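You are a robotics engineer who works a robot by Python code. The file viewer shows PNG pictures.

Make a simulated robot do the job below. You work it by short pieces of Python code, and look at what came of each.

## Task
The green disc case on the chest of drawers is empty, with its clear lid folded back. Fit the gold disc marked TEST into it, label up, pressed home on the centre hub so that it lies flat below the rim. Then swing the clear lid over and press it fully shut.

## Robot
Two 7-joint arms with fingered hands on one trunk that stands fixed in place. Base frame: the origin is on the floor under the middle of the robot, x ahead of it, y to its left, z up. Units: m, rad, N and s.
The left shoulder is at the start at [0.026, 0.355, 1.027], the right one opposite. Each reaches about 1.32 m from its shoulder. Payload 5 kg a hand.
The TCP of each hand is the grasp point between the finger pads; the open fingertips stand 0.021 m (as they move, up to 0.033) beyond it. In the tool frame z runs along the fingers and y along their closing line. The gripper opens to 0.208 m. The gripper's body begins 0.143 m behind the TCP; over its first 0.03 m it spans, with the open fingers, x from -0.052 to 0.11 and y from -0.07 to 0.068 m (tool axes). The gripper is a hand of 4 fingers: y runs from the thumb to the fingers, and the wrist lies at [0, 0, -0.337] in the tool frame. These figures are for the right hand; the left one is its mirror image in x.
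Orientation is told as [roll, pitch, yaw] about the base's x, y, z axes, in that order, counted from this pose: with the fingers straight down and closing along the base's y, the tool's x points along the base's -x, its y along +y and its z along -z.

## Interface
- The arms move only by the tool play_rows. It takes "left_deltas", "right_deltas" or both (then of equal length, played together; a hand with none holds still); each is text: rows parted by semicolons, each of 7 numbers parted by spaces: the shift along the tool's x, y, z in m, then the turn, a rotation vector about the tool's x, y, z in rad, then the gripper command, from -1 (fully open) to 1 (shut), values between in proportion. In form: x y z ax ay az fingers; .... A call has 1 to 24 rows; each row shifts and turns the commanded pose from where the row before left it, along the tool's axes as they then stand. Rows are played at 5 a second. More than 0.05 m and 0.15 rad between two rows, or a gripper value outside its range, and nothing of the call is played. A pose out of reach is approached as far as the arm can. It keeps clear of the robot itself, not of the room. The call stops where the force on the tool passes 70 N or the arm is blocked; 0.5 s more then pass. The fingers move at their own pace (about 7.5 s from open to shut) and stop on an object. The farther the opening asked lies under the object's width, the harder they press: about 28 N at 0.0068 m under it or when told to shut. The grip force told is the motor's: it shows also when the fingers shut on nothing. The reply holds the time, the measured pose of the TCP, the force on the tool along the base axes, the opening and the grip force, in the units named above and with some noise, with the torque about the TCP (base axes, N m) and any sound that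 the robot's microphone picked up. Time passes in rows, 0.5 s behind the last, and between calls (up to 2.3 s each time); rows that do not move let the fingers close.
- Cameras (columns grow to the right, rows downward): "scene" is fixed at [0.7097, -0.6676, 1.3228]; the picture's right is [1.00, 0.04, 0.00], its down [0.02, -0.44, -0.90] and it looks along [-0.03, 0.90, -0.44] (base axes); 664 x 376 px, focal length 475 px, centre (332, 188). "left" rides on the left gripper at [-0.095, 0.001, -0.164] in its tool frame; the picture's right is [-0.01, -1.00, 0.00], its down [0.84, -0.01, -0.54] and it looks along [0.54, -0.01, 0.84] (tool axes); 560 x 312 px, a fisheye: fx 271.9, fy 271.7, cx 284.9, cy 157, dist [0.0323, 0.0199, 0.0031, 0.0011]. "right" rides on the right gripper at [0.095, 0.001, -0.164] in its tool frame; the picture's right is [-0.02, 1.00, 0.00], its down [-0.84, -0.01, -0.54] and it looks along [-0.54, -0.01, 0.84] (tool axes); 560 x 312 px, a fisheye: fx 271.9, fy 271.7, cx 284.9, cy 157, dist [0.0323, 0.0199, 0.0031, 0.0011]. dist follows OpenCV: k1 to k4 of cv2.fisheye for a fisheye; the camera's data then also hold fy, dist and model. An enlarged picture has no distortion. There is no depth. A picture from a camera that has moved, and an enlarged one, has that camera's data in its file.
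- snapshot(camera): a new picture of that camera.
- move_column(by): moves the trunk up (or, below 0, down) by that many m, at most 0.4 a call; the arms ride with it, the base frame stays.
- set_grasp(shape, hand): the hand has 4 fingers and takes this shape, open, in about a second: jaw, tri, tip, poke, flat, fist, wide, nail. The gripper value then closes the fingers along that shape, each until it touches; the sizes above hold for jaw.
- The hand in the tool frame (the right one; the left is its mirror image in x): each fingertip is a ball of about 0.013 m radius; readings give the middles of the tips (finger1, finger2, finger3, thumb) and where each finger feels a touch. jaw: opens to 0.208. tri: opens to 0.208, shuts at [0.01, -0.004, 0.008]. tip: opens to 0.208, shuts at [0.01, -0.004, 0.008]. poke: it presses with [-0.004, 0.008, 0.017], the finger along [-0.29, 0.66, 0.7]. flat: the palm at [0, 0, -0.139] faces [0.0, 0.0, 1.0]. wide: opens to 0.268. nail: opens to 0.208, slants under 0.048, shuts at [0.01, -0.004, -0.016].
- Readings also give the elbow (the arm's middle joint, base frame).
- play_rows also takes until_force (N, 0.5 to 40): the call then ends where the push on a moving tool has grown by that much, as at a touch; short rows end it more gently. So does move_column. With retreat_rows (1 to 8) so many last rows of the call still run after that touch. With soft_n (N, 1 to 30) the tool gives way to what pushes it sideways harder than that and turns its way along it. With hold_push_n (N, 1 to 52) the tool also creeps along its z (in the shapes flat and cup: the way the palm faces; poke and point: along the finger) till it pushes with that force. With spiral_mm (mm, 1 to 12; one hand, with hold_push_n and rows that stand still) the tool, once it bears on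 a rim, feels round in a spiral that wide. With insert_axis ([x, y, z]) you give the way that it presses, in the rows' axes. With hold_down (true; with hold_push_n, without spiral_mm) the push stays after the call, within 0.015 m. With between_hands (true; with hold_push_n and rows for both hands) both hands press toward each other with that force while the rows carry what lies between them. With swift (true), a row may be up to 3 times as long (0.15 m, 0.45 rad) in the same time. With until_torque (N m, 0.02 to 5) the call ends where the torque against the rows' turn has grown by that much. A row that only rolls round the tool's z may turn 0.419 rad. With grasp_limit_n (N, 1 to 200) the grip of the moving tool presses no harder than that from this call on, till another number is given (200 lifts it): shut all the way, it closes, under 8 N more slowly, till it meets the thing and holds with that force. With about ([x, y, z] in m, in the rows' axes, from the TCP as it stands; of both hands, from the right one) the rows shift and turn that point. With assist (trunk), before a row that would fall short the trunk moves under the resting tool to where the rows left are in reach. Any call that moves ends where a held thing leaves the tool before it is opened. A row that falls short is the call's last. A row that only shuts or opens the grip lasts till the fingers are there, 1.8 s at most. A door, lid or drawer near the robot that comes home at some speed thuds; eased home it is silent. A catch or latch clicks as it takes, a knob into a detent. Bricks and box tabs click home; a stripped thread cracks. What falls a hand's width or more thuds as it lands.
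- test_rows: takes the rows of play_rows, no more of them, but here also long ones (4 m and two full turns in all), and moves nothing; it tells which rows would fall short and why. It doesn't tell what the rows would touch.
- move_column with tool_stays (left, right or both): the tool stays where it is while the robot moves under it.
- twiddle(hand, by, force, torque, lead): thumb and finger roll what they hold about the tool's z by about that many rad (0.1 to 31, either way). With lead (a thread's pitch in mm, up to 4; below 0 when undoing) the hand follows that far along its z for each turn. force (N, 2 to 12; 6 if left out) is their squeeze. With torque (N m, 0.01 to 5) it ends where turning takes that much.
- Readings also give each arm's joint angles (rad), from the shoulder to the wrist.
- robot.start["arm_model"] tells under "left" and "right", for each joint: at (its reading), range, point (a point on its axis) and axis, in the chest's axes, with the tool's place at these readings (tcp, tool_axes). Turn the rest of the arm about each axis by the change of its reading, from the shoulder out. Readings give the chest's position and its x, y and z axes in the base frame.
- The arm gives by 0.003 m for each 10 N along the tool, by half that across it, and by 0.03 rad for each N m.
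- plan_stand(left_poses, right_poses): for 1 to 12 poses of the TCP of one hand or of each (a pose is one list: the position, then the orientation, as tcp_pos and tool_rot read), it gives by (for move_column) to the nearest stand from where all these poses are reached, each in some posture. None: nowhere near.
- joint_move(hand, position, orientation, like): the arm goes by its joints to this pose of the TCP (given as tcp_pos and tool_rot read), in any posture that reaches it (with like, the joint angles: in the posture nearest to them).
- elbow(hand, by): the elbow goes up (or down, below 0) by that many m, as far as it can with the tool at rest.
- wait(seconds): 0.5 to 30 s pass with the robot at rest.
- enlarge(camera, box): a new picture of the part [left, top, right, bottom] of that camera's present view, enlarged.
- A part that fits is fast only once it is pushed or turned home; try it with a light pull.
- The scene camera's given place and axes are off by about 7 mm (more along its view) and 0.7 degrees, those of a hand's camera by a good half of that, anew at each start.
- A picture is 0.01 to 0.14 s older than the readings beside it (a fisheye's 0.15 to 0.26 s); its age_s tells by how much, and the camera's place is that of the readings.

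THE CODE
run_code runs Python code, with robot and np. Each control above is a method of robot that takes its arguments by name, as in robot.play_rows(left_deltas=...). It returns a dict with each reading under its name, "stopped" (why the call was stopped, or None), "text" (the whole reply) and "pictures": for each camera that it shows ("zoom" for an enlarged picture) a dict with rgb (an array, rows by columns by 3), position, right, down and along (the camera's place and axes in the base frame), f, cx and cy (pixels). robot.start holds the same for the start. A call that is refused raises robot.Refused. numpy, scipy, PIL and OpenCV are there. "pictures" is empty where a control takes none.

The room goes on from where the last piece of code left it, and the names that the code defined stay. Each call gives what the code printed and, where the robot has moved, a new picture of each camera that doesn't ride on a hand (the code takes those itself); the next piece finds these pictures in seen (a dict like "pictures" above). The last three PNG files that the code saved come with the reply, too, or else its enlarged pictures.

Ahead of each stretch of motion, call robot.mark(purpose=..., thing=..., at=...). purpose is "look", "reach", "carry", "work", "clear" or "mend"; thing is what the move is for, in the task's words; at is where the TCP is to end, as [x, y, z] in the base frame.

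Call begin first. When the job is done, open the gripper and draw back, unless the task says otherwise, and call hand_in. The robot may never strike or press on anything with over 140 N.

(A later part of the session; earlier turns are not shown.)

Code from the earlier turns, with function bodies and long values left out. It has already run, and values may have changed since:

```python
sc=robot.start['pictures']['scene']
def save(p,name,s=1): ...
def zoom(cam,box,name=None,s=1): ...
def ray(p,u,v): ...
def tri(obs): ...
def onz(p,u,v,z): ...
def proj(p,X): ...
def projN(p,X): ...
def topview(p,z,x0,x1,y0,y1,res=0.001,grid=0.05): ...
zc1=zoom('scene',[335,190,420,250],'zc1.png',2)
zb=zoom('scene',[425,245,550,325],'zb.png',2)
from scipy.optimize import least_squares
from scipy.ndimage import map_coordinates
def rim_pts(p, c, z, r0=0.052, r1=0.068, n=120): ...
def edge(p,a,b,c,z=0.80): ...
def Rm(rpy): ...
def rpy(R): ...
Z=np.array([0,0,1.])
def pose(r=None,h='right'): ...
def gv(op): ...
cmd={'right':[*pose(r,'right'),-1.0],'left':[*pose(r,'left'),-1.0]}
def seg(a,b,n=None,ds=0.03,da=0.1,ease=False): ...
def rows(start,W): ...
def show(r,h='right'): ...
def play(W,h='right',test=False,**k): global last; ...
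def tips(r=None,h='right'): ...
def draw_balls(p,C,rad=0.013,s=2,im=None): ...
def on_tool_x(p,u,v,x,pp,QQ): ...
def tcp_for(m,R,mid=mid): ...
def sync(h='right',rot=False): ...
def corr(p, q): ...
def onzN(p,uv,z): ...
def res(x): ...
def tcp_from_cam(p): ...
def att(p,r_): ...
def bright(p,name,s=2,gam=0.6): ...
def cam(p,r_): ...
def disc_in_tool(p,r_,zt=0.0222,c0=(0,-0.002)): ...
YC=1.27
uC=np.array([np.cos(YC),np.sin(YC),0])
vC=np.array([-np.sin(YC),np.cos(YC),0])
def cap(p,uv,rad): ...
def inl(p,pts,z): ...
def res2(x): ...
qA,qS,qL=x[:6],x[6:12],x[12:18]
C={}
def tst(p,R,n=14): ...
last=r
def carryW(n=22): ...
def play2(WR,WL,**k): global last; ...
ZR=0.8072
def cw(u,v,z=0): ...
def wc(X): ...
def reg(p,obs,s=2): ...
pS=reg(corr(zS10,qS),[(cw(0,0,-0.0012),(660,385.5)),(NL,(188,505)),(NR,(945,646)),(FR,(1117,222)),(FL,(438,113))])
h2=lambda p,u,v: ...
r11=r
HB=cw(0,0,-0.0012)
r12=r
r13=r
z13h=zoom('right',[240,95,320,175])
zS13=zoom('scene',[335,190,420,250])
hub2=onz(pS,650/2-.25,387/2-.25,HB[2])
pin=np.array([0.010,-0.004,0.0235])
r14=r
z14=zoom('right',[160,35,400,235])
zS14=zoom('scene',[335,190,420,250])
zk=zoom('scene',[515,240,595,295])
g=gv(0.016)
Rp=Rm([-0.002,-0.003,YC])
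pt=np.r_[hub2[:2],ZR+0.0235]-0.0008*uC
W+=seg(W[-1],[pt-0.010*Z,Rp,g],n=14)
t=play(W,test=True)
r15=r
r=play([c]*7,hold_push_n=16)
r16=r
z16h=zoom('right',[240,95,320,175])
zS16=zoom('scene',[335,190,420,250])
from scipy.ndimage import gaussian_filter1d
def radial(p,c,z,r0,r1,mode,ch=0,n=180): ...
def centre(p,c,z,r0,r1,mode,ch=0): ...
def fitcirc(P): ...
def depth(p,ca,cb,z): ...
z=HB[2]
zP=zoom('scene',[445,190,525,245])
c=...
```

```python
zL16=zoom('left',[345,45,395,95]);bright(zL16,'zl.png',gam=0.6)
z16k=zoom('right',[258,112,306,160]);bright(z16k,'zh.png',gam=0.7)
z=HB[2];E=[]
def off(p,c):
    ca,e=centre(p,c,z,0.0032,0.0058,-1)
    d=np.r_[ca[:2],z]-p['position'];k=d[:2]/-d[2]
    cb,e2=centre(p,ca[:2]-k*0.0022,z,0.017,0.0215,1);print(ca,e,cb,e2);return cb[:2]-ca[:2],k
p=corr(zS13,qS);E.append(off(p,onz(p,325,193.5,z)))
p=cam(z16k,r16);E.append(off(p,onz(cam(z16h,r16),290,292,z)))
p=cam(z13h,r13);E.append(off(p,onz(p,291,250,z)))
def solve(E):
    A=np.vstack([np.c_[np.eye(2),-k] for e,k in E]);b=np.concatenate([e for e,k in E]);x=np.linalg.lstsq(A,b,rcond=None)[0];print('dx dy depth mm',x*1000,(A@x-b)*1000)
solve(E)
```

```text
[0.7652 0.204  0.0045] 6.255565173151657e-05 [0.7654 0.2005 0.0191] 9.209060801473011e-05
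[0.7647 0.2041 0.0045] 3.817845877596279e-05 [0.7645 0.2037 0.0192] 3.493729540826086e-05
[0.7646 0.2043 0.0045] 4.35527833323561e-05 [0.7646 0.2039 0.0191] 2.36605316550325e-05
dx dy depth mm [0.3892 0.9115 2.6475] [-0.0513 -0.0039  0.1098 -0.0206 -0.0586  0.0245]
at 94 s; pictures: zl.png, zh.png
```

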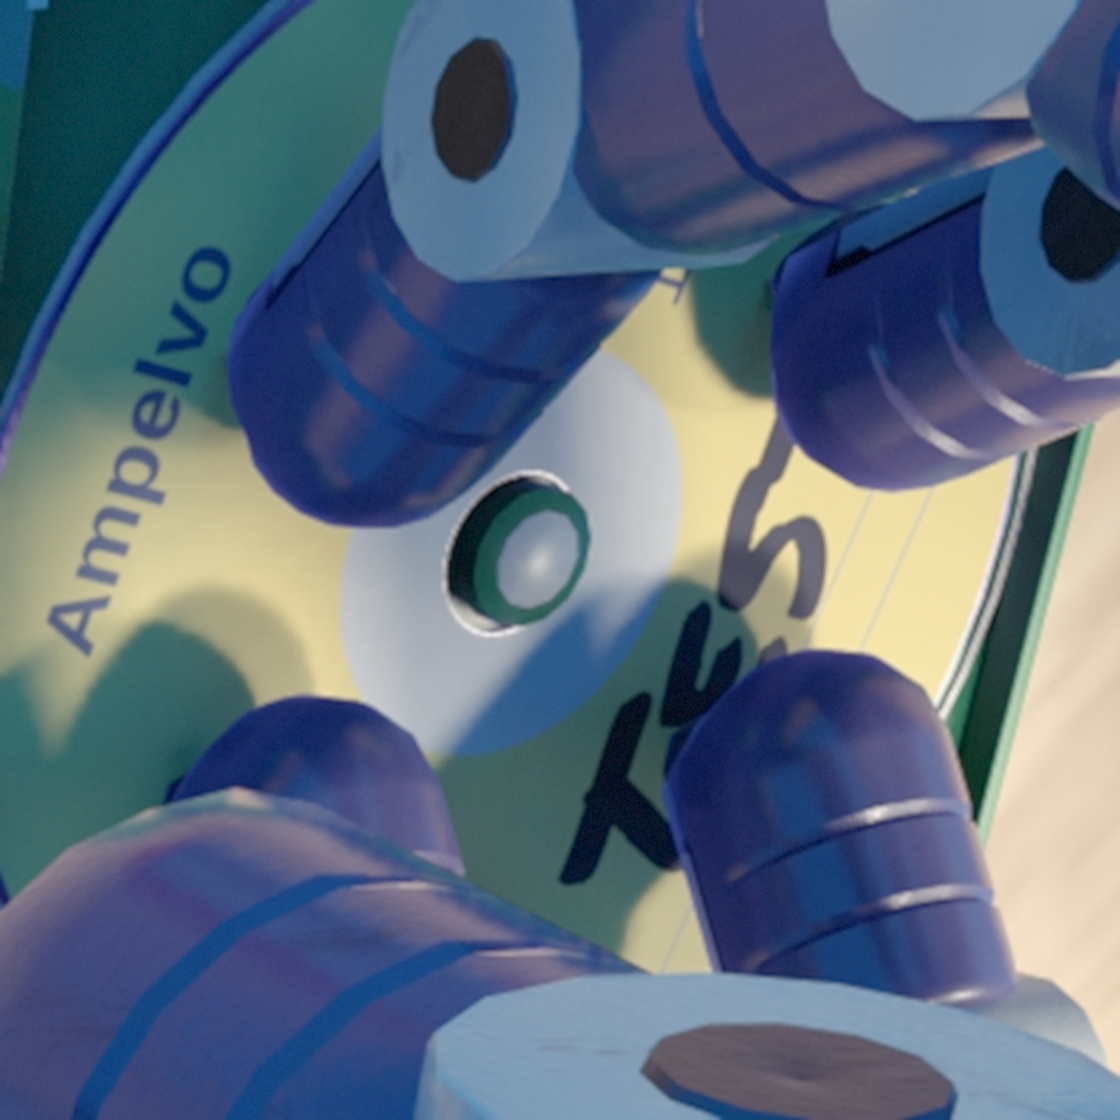

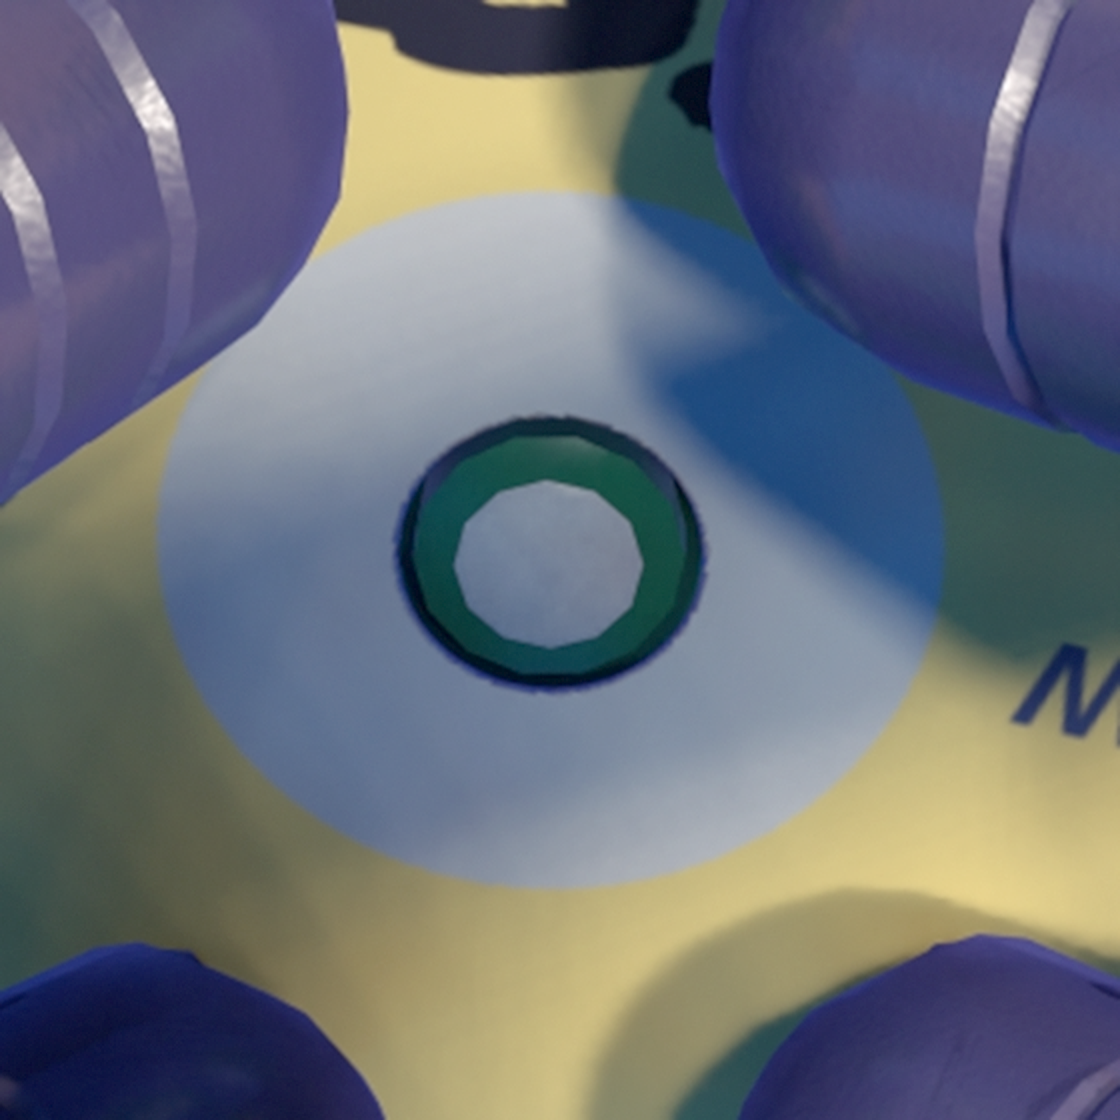

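```python
sync();c=cmd['right']
W=[c,c]+seg(c,[c[0]-0.0015*uC,c[1],c[2]],n=3)
r=play(W,hold_push_n=5);r17=r
def meas(r_):
    zh=zoom('right',[258,112,306,160]);bright(zh,'zh.png',s=1,gam=0.7)
    p=cam(zh,r_);e,k=off(p,onz(p,275,281,HB[2]));d=np.r_[e+k*0.00263,0];print('offset u,v mm',d@uC*1000,d@vC*1000)
z=HB[2];meas(r17)
zS17=zoom('scene',[335,190,420,250]);bright(zS17,'zs.png',gam=0.8)
```

```text
t: 94.8
right_tcp_pos: [0.7643, 0.2035, 0.8276]
right_tool_rot: [-0.003, -0.003, 1.271]
right_force: [-0.8, 1.2, 4.4]
right_moment: [-0.09, 0.07, 0.02]
right_opening: 0.0148
right_gripper_force: 0.1
right_shape: tip
right_fingertips: [[0.0291, 0.0201, 0.0092], [-0.0289, 0.0203, 0.0084], [-0.0289, -0.0214, 0.0087], [0.029, -0.0197, 0.009]]
right_touch: [[0.0321, 0.0186, 0.0228], -, -, [0.0315, -0.0226, 0.0246]]
right_joint angles: [1.651, -0.257, -1.707, 0.819, -1.412, 1.504, 1.365]
right_elbow: [0.502, -0.1896, 1.187]
right joints allow a turn about the tool's z of: [1.571, -4.363]
stopped None err [-0.0006  0.0003 -0.0005] [-0.0003 -0.001   0.001 ]
[0.7638 0.2031 0.0045] 3.4873114943994796e-05 [0.7634 0.2023 0.0191] 3.208735014088686e-05
offset u,v mm 0.43463580972962745 0.06307277595866745
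at 95 s; pictures: scene, zh.png, zs.png
```

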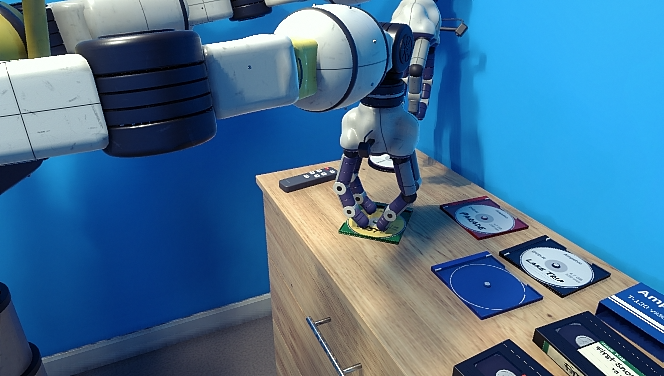

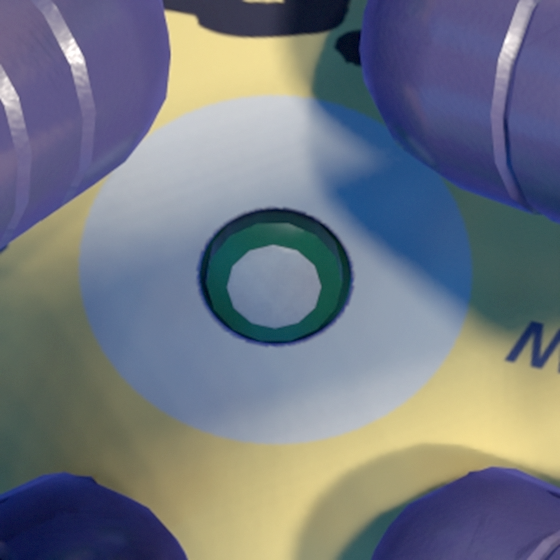

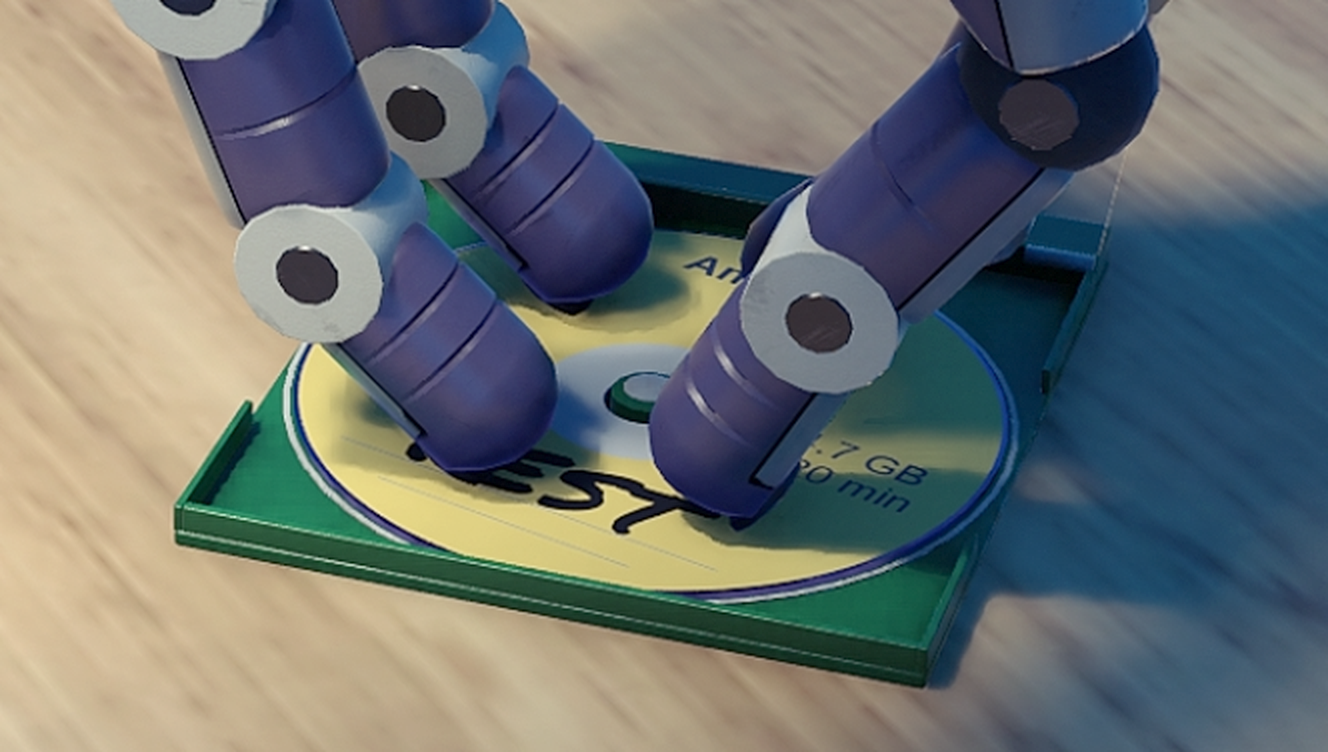

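```python
sync();c=cmd['right']
r=play([c]*7,hold_push_n=24);r18=r
meas(r18)
zS18=zoom('scene',[335,190,420,250]);bright(zS18,'zs.png',gam=0.8)
```

```text
t: 96.6
right_tcp_pos: [0.7641, 0.2039, 0.8265]
right_tool_rot: [-0.004, -0.003, 1.272]
right_force: [-0.3, 0.2, 23.6]
right_mean force: [-0.1, 0.46, 21.06]
right_moment: [-0.23, 0.23, -0.01]
right_opening: 0.0167
right_gripper_force: 0.0
right_shape: tip
right_fingertips: [[0.0298, 0.0214, 0.0079], [-0.0287, 0.0214, 0.0082], [-0.0282, -0.021, 0.0079], [0.0301, -0.0208, 0.0082]]
right_touch: [[0.0317, 0.0181, 0.0228], [-0.0287, 0.0182, 0.0234], [-0.0278, -0.0173, 0.0229], [0.0312, -0.0233, 0.0232]]
right_joint angles: [1.649, -0.258, -1.709, 0.813, -1.412, 1.504, 1.363]
right_elbow: [0.5019, -0.1898, 1.1833]
right joints allow a turn about the tool's z of: [1.571, -4.363]
stopped None err [-0.0002  0.0004 -0.0011] [-0.0006 -0.0019  0.002 ]
[0.7631 0.2023 0.0051] 0.0005751126794994671 [0.7632 0.2023 0.019 ] 3.2407161473547996e-05
offset u,v mm 1.4232536217964216 -0.2061619427378493
at 97 s; pictures: scene, zh.png, zs.png
```

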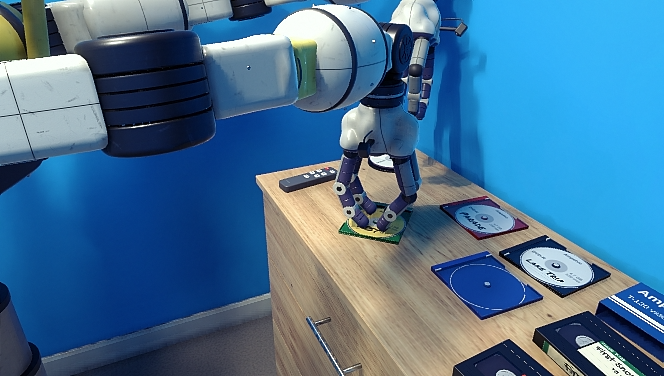

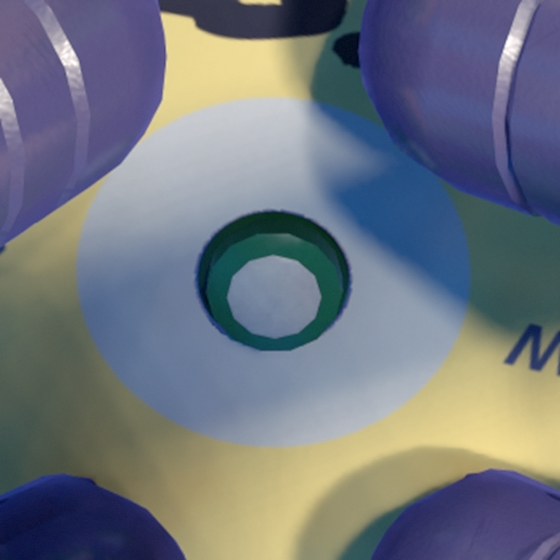

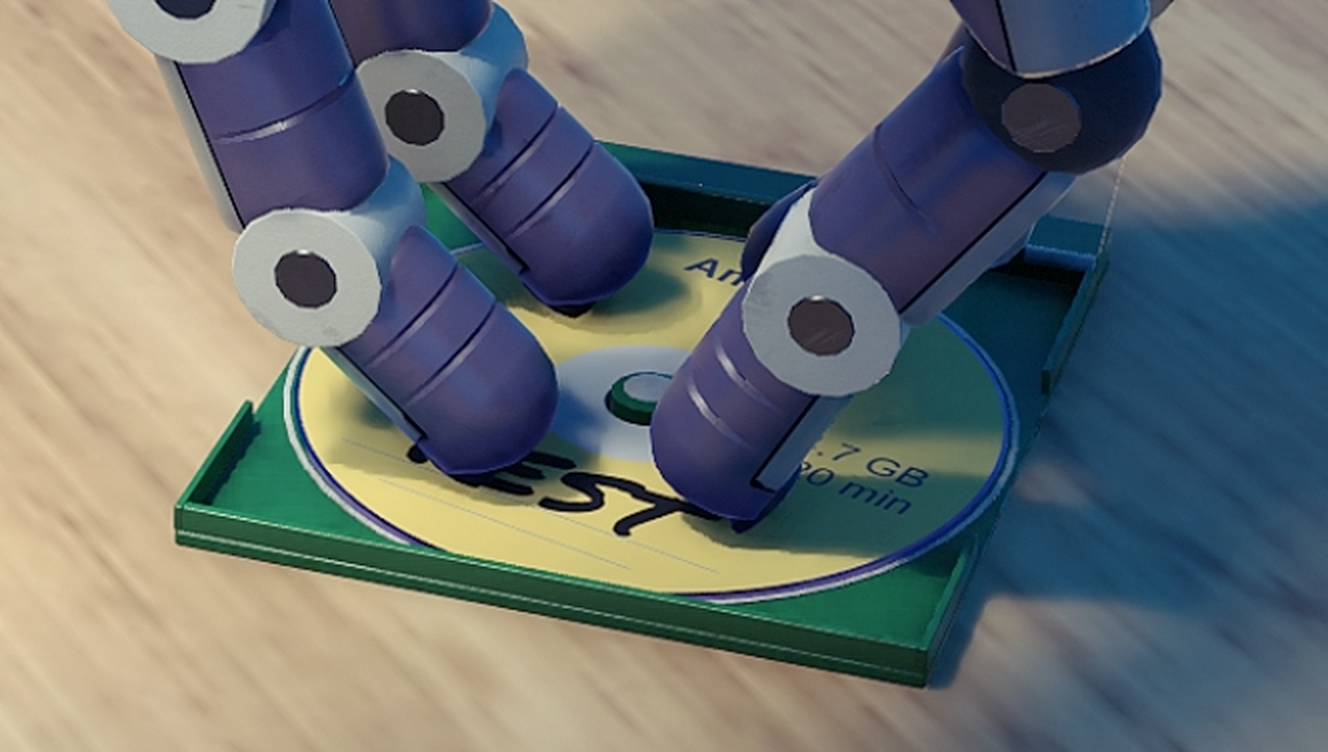

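```python
Hh=cw(0.063,0.0016,0.0005);YL=YC-np.pi/2
def er(phi): return np.cos(phi)*uC+np.sin(phi)*Z
def en(phi): return -np.sin(phi)*uC+np.cos(phi)*Z
def Lpose(phi,rad,nrm,roll,op,side=1):
    phi=np.radians(phi);R=Rm([roll,0,YL]);F=Hh+rad*er(phi)+nrm*en(phi)
    return [F-R@np.array([0,side*(op/2+0.013),0.008]),R,gv(op)]
print('lid edge',wc(C['lidR']),wc(Hh+0.1316*er(np.radians(29))))
sync('right');sync('left')
c=cmd['right']
pRaway=np.array([0.56,-0.02,0.96])
WR=[[c[0]+d*Z,c[1],c[2]] for d in (0.004,0.012,0.024)]
a0=WR[-1][0];n=21
for i in range(1,n+1):
    s_=i/n;e=0.35*s_+0.65*(3*s_*s_-2*s_**3);k=a0+0.09*Z-0.02*uC
    WR.append([(1-e)**2*a0+2*e*(1-e)*k+e*e*pRaway,c[1],gv(0.016+0.115*s_)])
A1=Lpose(29,0.158,0.004,-0.42,0.05);A2=Lpose(29,0.152,-0.014,-0.42,0.05);A3=Lpose(29,0.138,-0.021,-0.42,0.05);A4=Lpose(29,0.118,-0.021,-0.42,0.05)
cl=cmd['left']
WL=[cl]*5+seg(cl,A1,n=10)+seg(A1,A2,n=3)+seg(A2,A3,n=3)+seg(A3,A4,n=3)
t=robot.test_rows(right_deltas=rows(cmd['right'],WR),left_deltas=rows(cmd['left'],WL))['text'];print(t)
def swing(ph):
    return Lpose(ph,np.interp(ph,[29,90],[0.118,0.112]),-0.015,np.interp(ph,[29,100,160],[-0.42,0.12,0.45]),np.interp(ph,[29,80],[0.05,0.03]))
print(play([A4]+[swing(p) for p in range(35,150,10)],h='left',test=True))
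for w in WL[4:]:
    op=(1-w[2])*0.104;o=[]
    for sd in (1,-1):
        b=w[0]+w[1]@np.array([0,sd*(op/2+0.013),0.008])-Hh;o+=[b@er(0.506),b@en(0.506)]
    print(np.round(o,3),end=' ')
```

```text
lid edge [ 0.1789 -0.0623  0.0643] [0.1781 0.0016 0.0643]
every row is in reach
left fingertips at the last pose, as now bent (base frame): [[0.85, 0.377, 0.84], [0.795, 0.394, 0.84], [0.768, 0.306, 0.881], [0.823, 0.289, 0.881]]
right fingertips at the last pose, as now bent (base frame): [[0.532, -0.043, 0.941], [0.55, 0.012, 0.941], [0.589, 0.0, 0.942], [0.572, -0.056, 0.941]]
left hand would fall short: row 6, 7, 8, 9, 10, 11, 12, 13 (row 6: the arm would meet the other arm; short by 0.011 m and 0.052 rad; the last pose is in reach with the trunk moved by -0.3 m; with assist the robot looks for a place from which the rows are in reach)
left fingertips at the last pose, as now bent (base frame): [[0.795, 0.198, 0.89], [0.739, 0.215, 0.89], [0.712, 0.126, 0.854], [0.767, 0.109, 0.854]]
[0.248 0.045 0.182 0.121] [0.239 0.041 0.175 0.116] [0.23  0.037 0.168 0.11 ] [0.221 0.033 0.161 0.104] [0.212 0.028 0.154 0.099] [0.203 0.024 0.147 0.093] [0.194 0.02  0.14  0.087] [0.185 0.016 0.133 0.082] [0.176 0.012 0.126 0.076] [0.167 0.008 0.119 0.07 ] [0.158 0.004 0.112 0.065] [ 0.156 -0.002  0.11   0.059] [ 0.154 -0.008  0.108  0.053] [ 0.152 -0.014  0.106  0.047] [ 0.147 -0.016  0.102  0.044] [ 0.143 -0.019  0.097  0.042] [ 0.138 -0.021  0.092  0.04 ] [ 0.131 -0.021  0.086  0.04 ] [ 0.125 -0.021  0.079  0.04 ] [ 0.118 -0.021  0.072  0.04 ]
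at 97 s; pictures: scene
```

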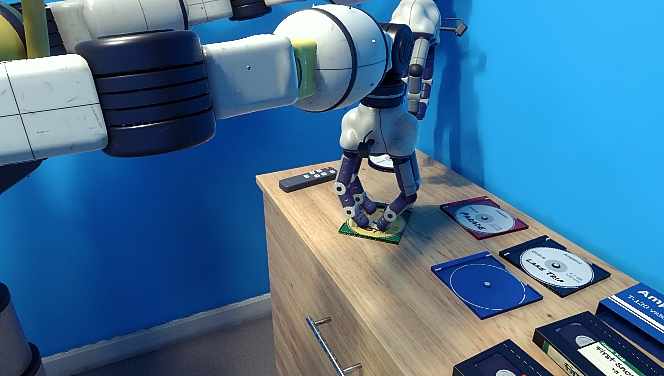

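```python
robot.mark(purpose='reach',thing='clear lid of the green disc case',at=list(A4[0]))
r=play2(WR,WL);r19=r
def lidtips(phi):
    T=tips(last,'left')-Hh;phi=np.radians(phi);print('tips radial',T@er(phi),'normal',T@en(phi),'v',T@vC)
lidtips(29)
zS19=zoom('scene',[310,120,470,250]);bright(zS19,'zs.png',gam=0.9)
zS19c=zoom('scene',[335,190,420,250]);bright(zS19c,'zc.png',gam=0.9)
L19=robot.snapshot(camera='left')['pictures']['left']
zL19=zoom('left',[170,0,480,260]);bright(zL19,'zl.png',gam=0.8)
print(play([swing(p) for p in range(35,165,8)],h='left',test=True))
```

```text
right err [ 0.0009 -0.0007 -0.0099] [ 0.0052 -0.0068  0.002 ]
left err [ 0.0021  0.0014 -0.0013] [ 0.0026 -0.0018 -0.0012]
t: 101.9
left_tcp_pos: [0.8105, 0.3451, 0.868]
left_tool_rot: [-0.417, -0.001, -0.302]
left_force: [0.7, -0.4, -1.2]
left_moment: [0.0, -0.01, 0.03]
left_opening: 0.051
left_gripper_force: 0.1
left_shape: jaw
left_fingertips: [[-0.0278, 0.0364, 0.0075], [0.0289, 0.0376, 0.008], [0.0288, -0.0383, 0.0085], [-0.0288, -0.0371, 0.0084]]
left_joint angles: [1.55, 0.744, -1.485, 1.257, -1.204, 1.538, -1.356]
left_elbow: [0.4213, 0.6743, 1.1478]
right_tcp_pos: [0.5609, -0.0207, 0.9501]
right_tool_rot: [-0.007, -0.01, 1.272]
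right_force: [0.6, 0.1, 0.0]
right_moment: [0.0, 0.06, -0.03]
right_opening: 0.1297
right_gripper_force: 0.1
right_shape: tip
right_fingertips: [[0.0291, 0.0784, 0.0094], [-0.0286, 0.0782, 0.0074], [-0.0288, -0.0779, 0.0086], [0.0301, -0.0784, 0.0087]]
right_joint angles: [1.841, 0.344, -1.602, 1.868, -1.321, 1.545, 1.817]
right_elbow: [0.4939, -0.4914, 1.2829]
left joints allow a turn about the tool's z of: [1.571, -4.712]
right joints allow a turn about the tool's z of: [1.222, -4.712]
trunk travel left (down, up): [-0.533, 0.088]
chest position: [0.0009, 0.0, 1.1564]
chest axes: [[1.0, 0.0001, -0.0024], [-0.0001, 1.0, -0.0001], [0.0024, 0.0001, 1.0]]
tips radial [0.1186 0.119  0.0728 0.0736] normal [-0.0215 -0.0228  0.0374  0.0366] v [-0.0295  0.0272  0.0272 -0.0304]
every row is in reach
left fingertips at the last pose, as now bent (base frame): [[0.786, 0.168, 0.858], [0.73, 0.185, 0.858], [0.71, 0.12, 0.825], [0.766, 0.103, 0.825]]
at 102 s; pictures: scene, zs.png, zc.png, zl.png
```

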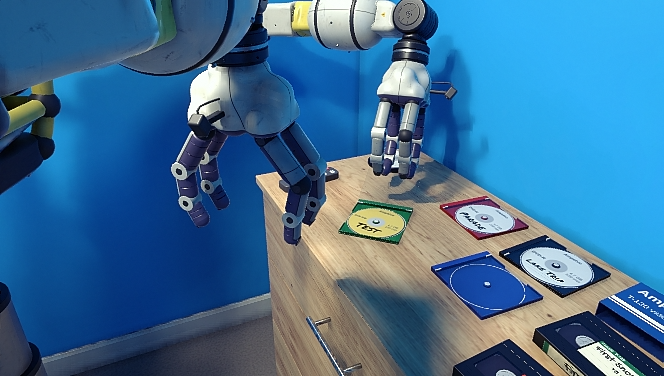

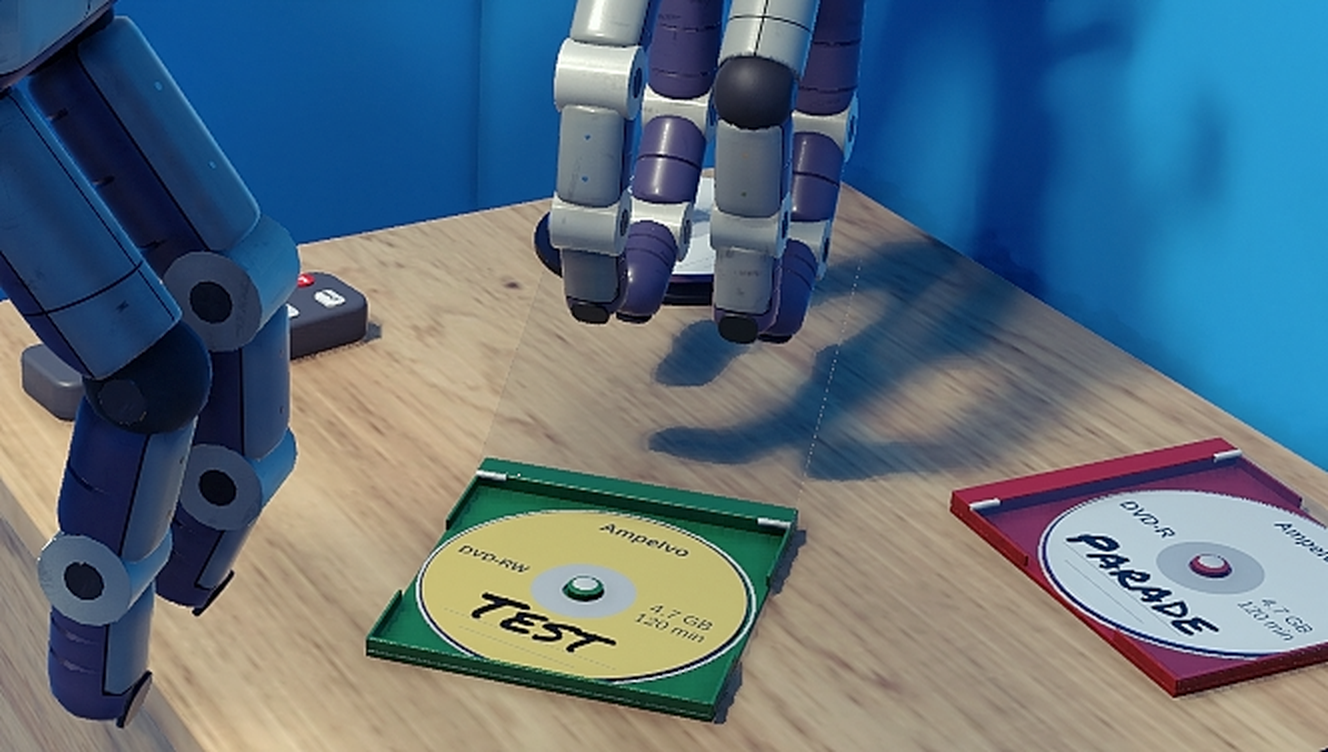

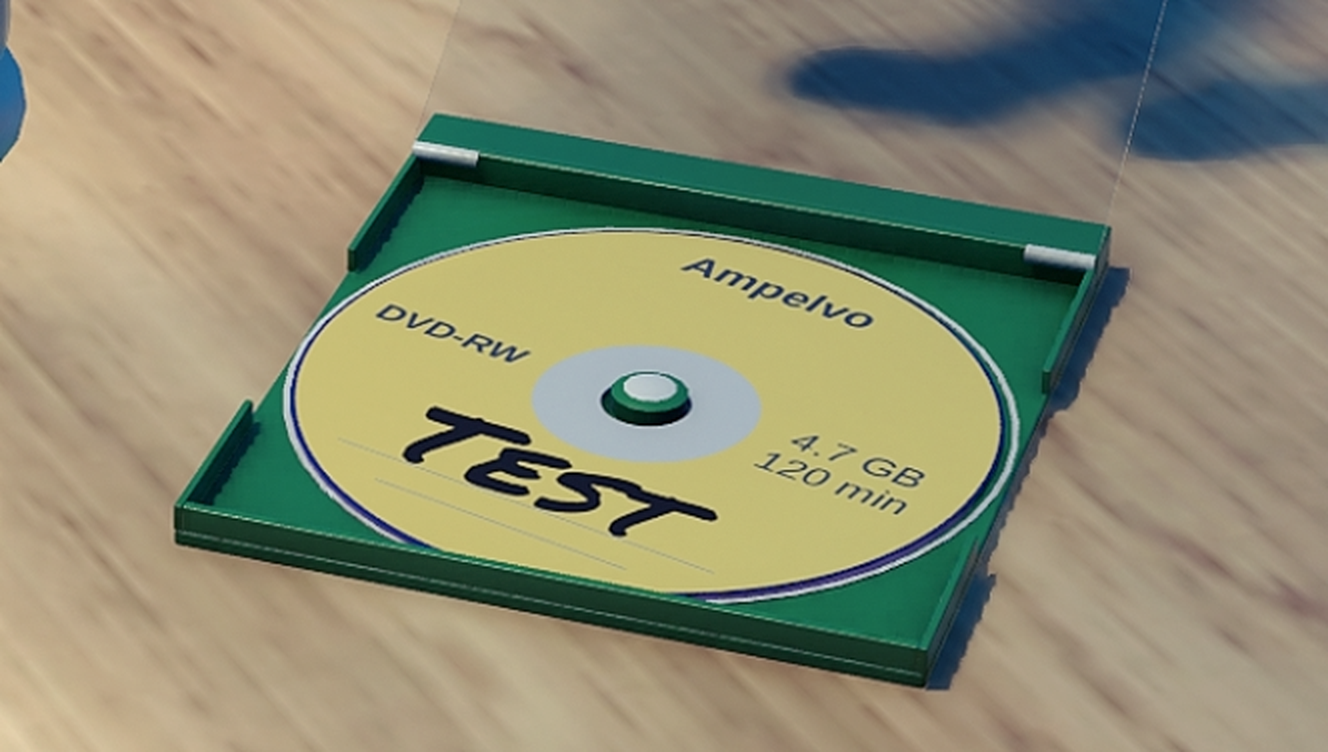

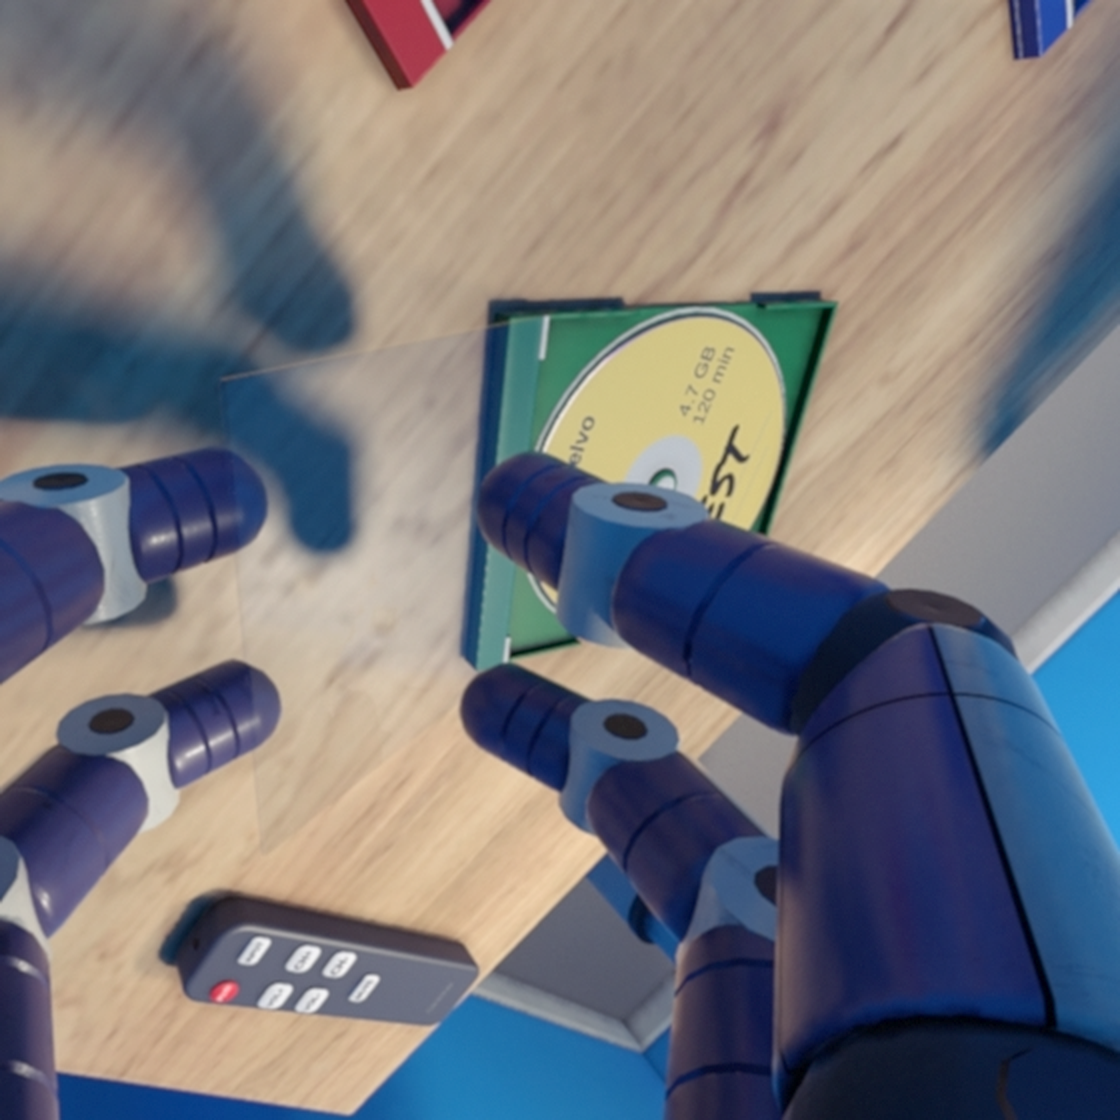

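```python
def swing(ph):
    return Lpose(ph,np.interp(ph,[29,100],[0.118,0.110]),-0.015,np.interp(ph,[29,100,160],[-0.42,0.12,0.45]),np.interp(ph,[29,80],[0.05,0.03]))
phs=[28,30,33,37,41,46,51,56,61,66,71,76,81,86,91,96,101,105,109,112]
W=[swing(p) for p in phs]
robot.mark(purpose='work',thing='clear lid, swung over',at=list(W[-1][0]))
r=play(W,h='left');r20=r;lidtips(112)
zS20=zoom('scene',[310,120,470,250]);bright(zS20,'zs.png',gam=0.9)
zL20=zoom('left',[130,0,430,260]);bright(zL20,'zl.png',gam=0.8)
R20=robot.snapshot(camera='right')['pictures']['right'];save(R20,'r.png',2)
```

```text
t: 106.3
left_tcp_pos: [0.7693, 0.2128, 0.918]
left_tool_rot: [0.188, -0.003, -0.299]
left_force: [-0.8, -0.4, -0.5]
left_moment: [0.08, -0.03, 0.01]
left_opening: 0.0295
left_gripper_force: 0.1
left_shape: jaw
left_fingertips: [[-0.0293, 0.0274, 0.0081], [0.0292, 0.0271, 0.0079], [0.0285, -0.0266, 0.0076], [-0.0286, -0.0272, 0.0082]]
left_joint angles: [1.77, 0.452, -1.674, 1.52, -1.532, 1.691, -0.819]
left_elbow: [0.4867, 0.5464, 1.2454]
left joints allow a turn about the tool's z of: [2.094, -3.84]
stopped None err [0.0019 0.0012 0.    ] [ 0.001  -0.0035  0.0018]
tips radial [0.1095 0.1096 0.1204 0.12  ] normal [-0.0161 -0.0157  0.037   0.0375] v [-0.0307  0.0278  0.0269 -0.0302]
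at 106 s; pictures: scene, zs.png, zl.png, r.png
```

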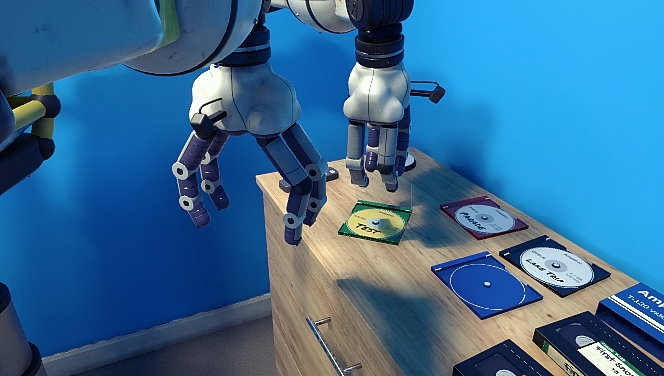

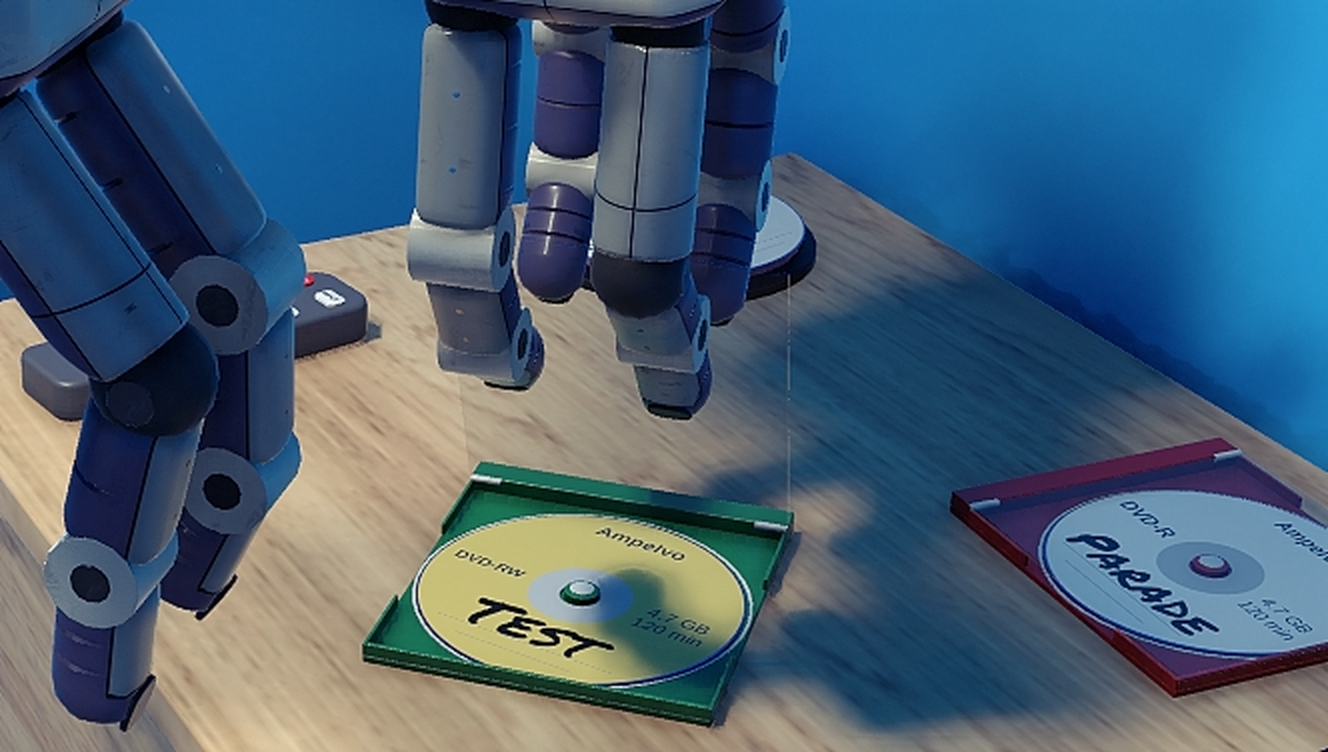

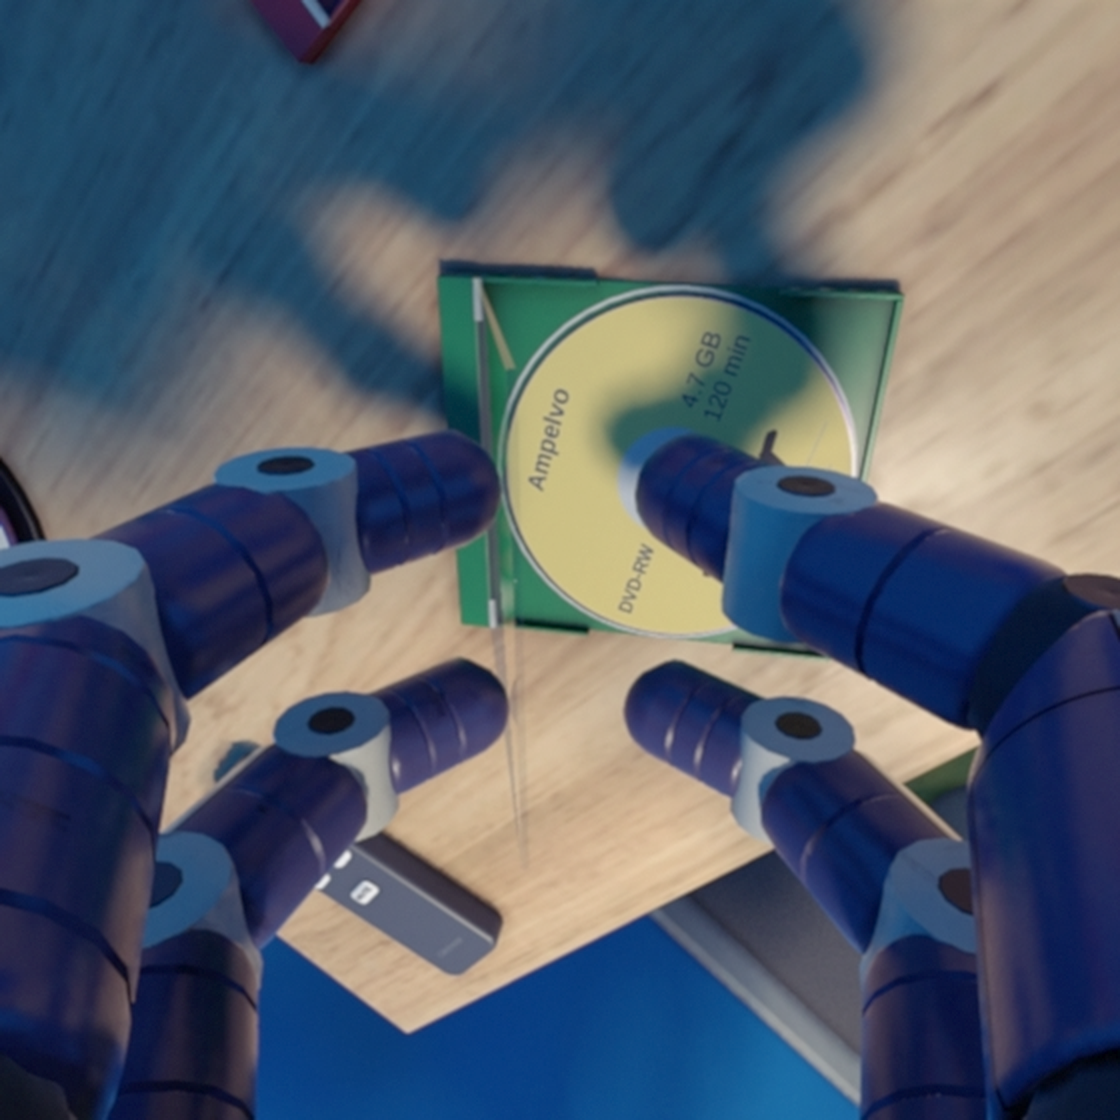

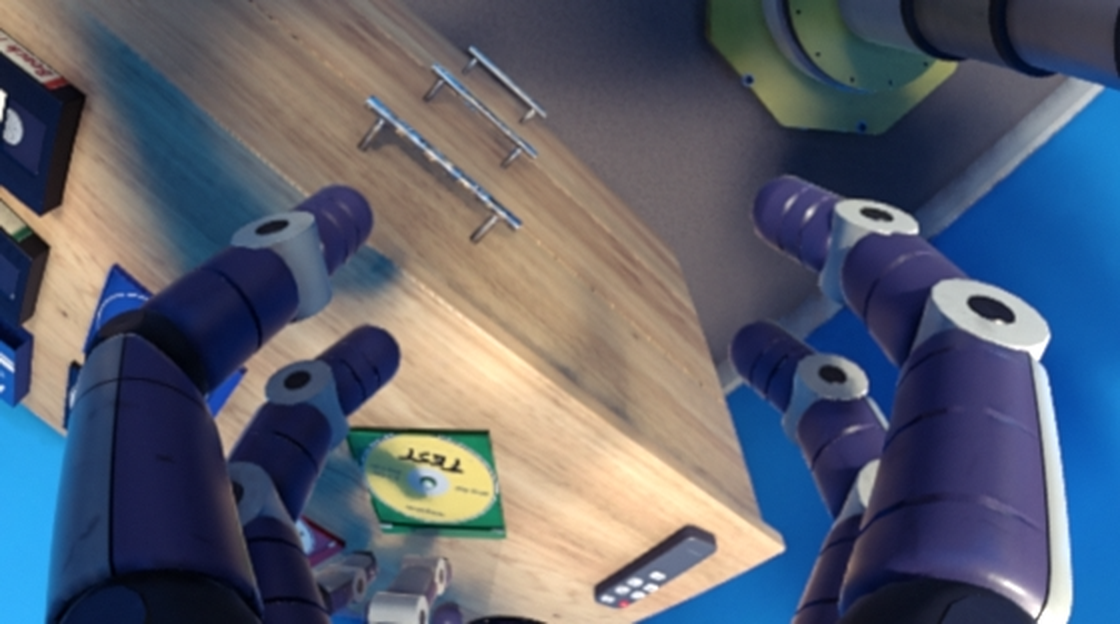

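```python
def hubpos(p,uv,rad=8): return onz(corr(p,qS),*cap(p,uv,rad),HB[2])
d=onz(corr(zS20,qS),363/2,645/2,ZR)-onz(corr(zS19,qS),367/2,640/2,ZR);print(d@uC,d@vC)
Hh0=Hh.copy();Hh=Hh+(-0.0025)*uC
def swing2(ph):
    return Lpose(ph,np.interp(ph,[112,175],[0.109,0.106]),-0.015,np.interp(ph,[112,125,170],[0.186,0.16,-0.04]),0.03)
phs=[114,117,121,126,131,136,141,146,151,156,161,165,169,172,174]
W=[swing2(p) for p in phs]
robot.mark(purpose='work',thing='clear lid, swung over and pressed shut',at=list(W[-1][0]-0.011*Z))
t=play(W,h='left',test=True);print(t);assert t.startswith('every')
r=play(W,h='left');r21=r;lidtips(174)
zS21=zoom('scene',[325,180,425,255]);bright(zS21,'zs.png',gam=0.8)
zL21=zoom('left',[100,20,360,230]);bright(zL21,'zl.png',gam=0.8)
```

```text
-0.0035701936934248533 0.00025733423448091636
every row is in reach
left fingertips at the last pose, as now bent (base frame): [[0.782, 0.156, 0.833], [0.726, 0.173, 0.833], [0.71, 0.121, 0.835], [0.766, 0.104, 0.835]]
t: 109.7
left_tcp_pos: [0.7455, 0.1384, 0.8405]
left_tool_rot: [-0.033, 0.0, -0.298]
left_force: [-1.1, -0.1, -0.9]
left_moment: [0.04, 0.03, 0.02]
left_opening: 0.0295
left_gripper_force: 0.1
left_shape: jaw
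left_fingertips: [[-0.0293, 0.0274, 0.0081], [0.0292, 0.0271, 0.0079], [0.0285, -0.0266, 0.0076], [-0.0286, -0.0272, 0.0082]]
left_joint angles: [1.635, 0.456, -1.613, 1.536, -1.492, 1.532, -0.789]
left_elbow: [0.4948, 0.5448, 1.183]
left joints allow a turn about the tool's z of: [2.094, -3.84]
heard: click
stopped None err [ 0.0011  0.0011 -0.0023] [ 0.0067 -0.0021  0.0028]
tips radial [0.1049 0.1054 0.159  0.1594] normal [-0.0129 -0.0131 -0.0095 -0.0089] v [-0.03    0.0285  0.0276 -0.0295]
at 110 s; pictures: scene, zs.png, zl.png
```

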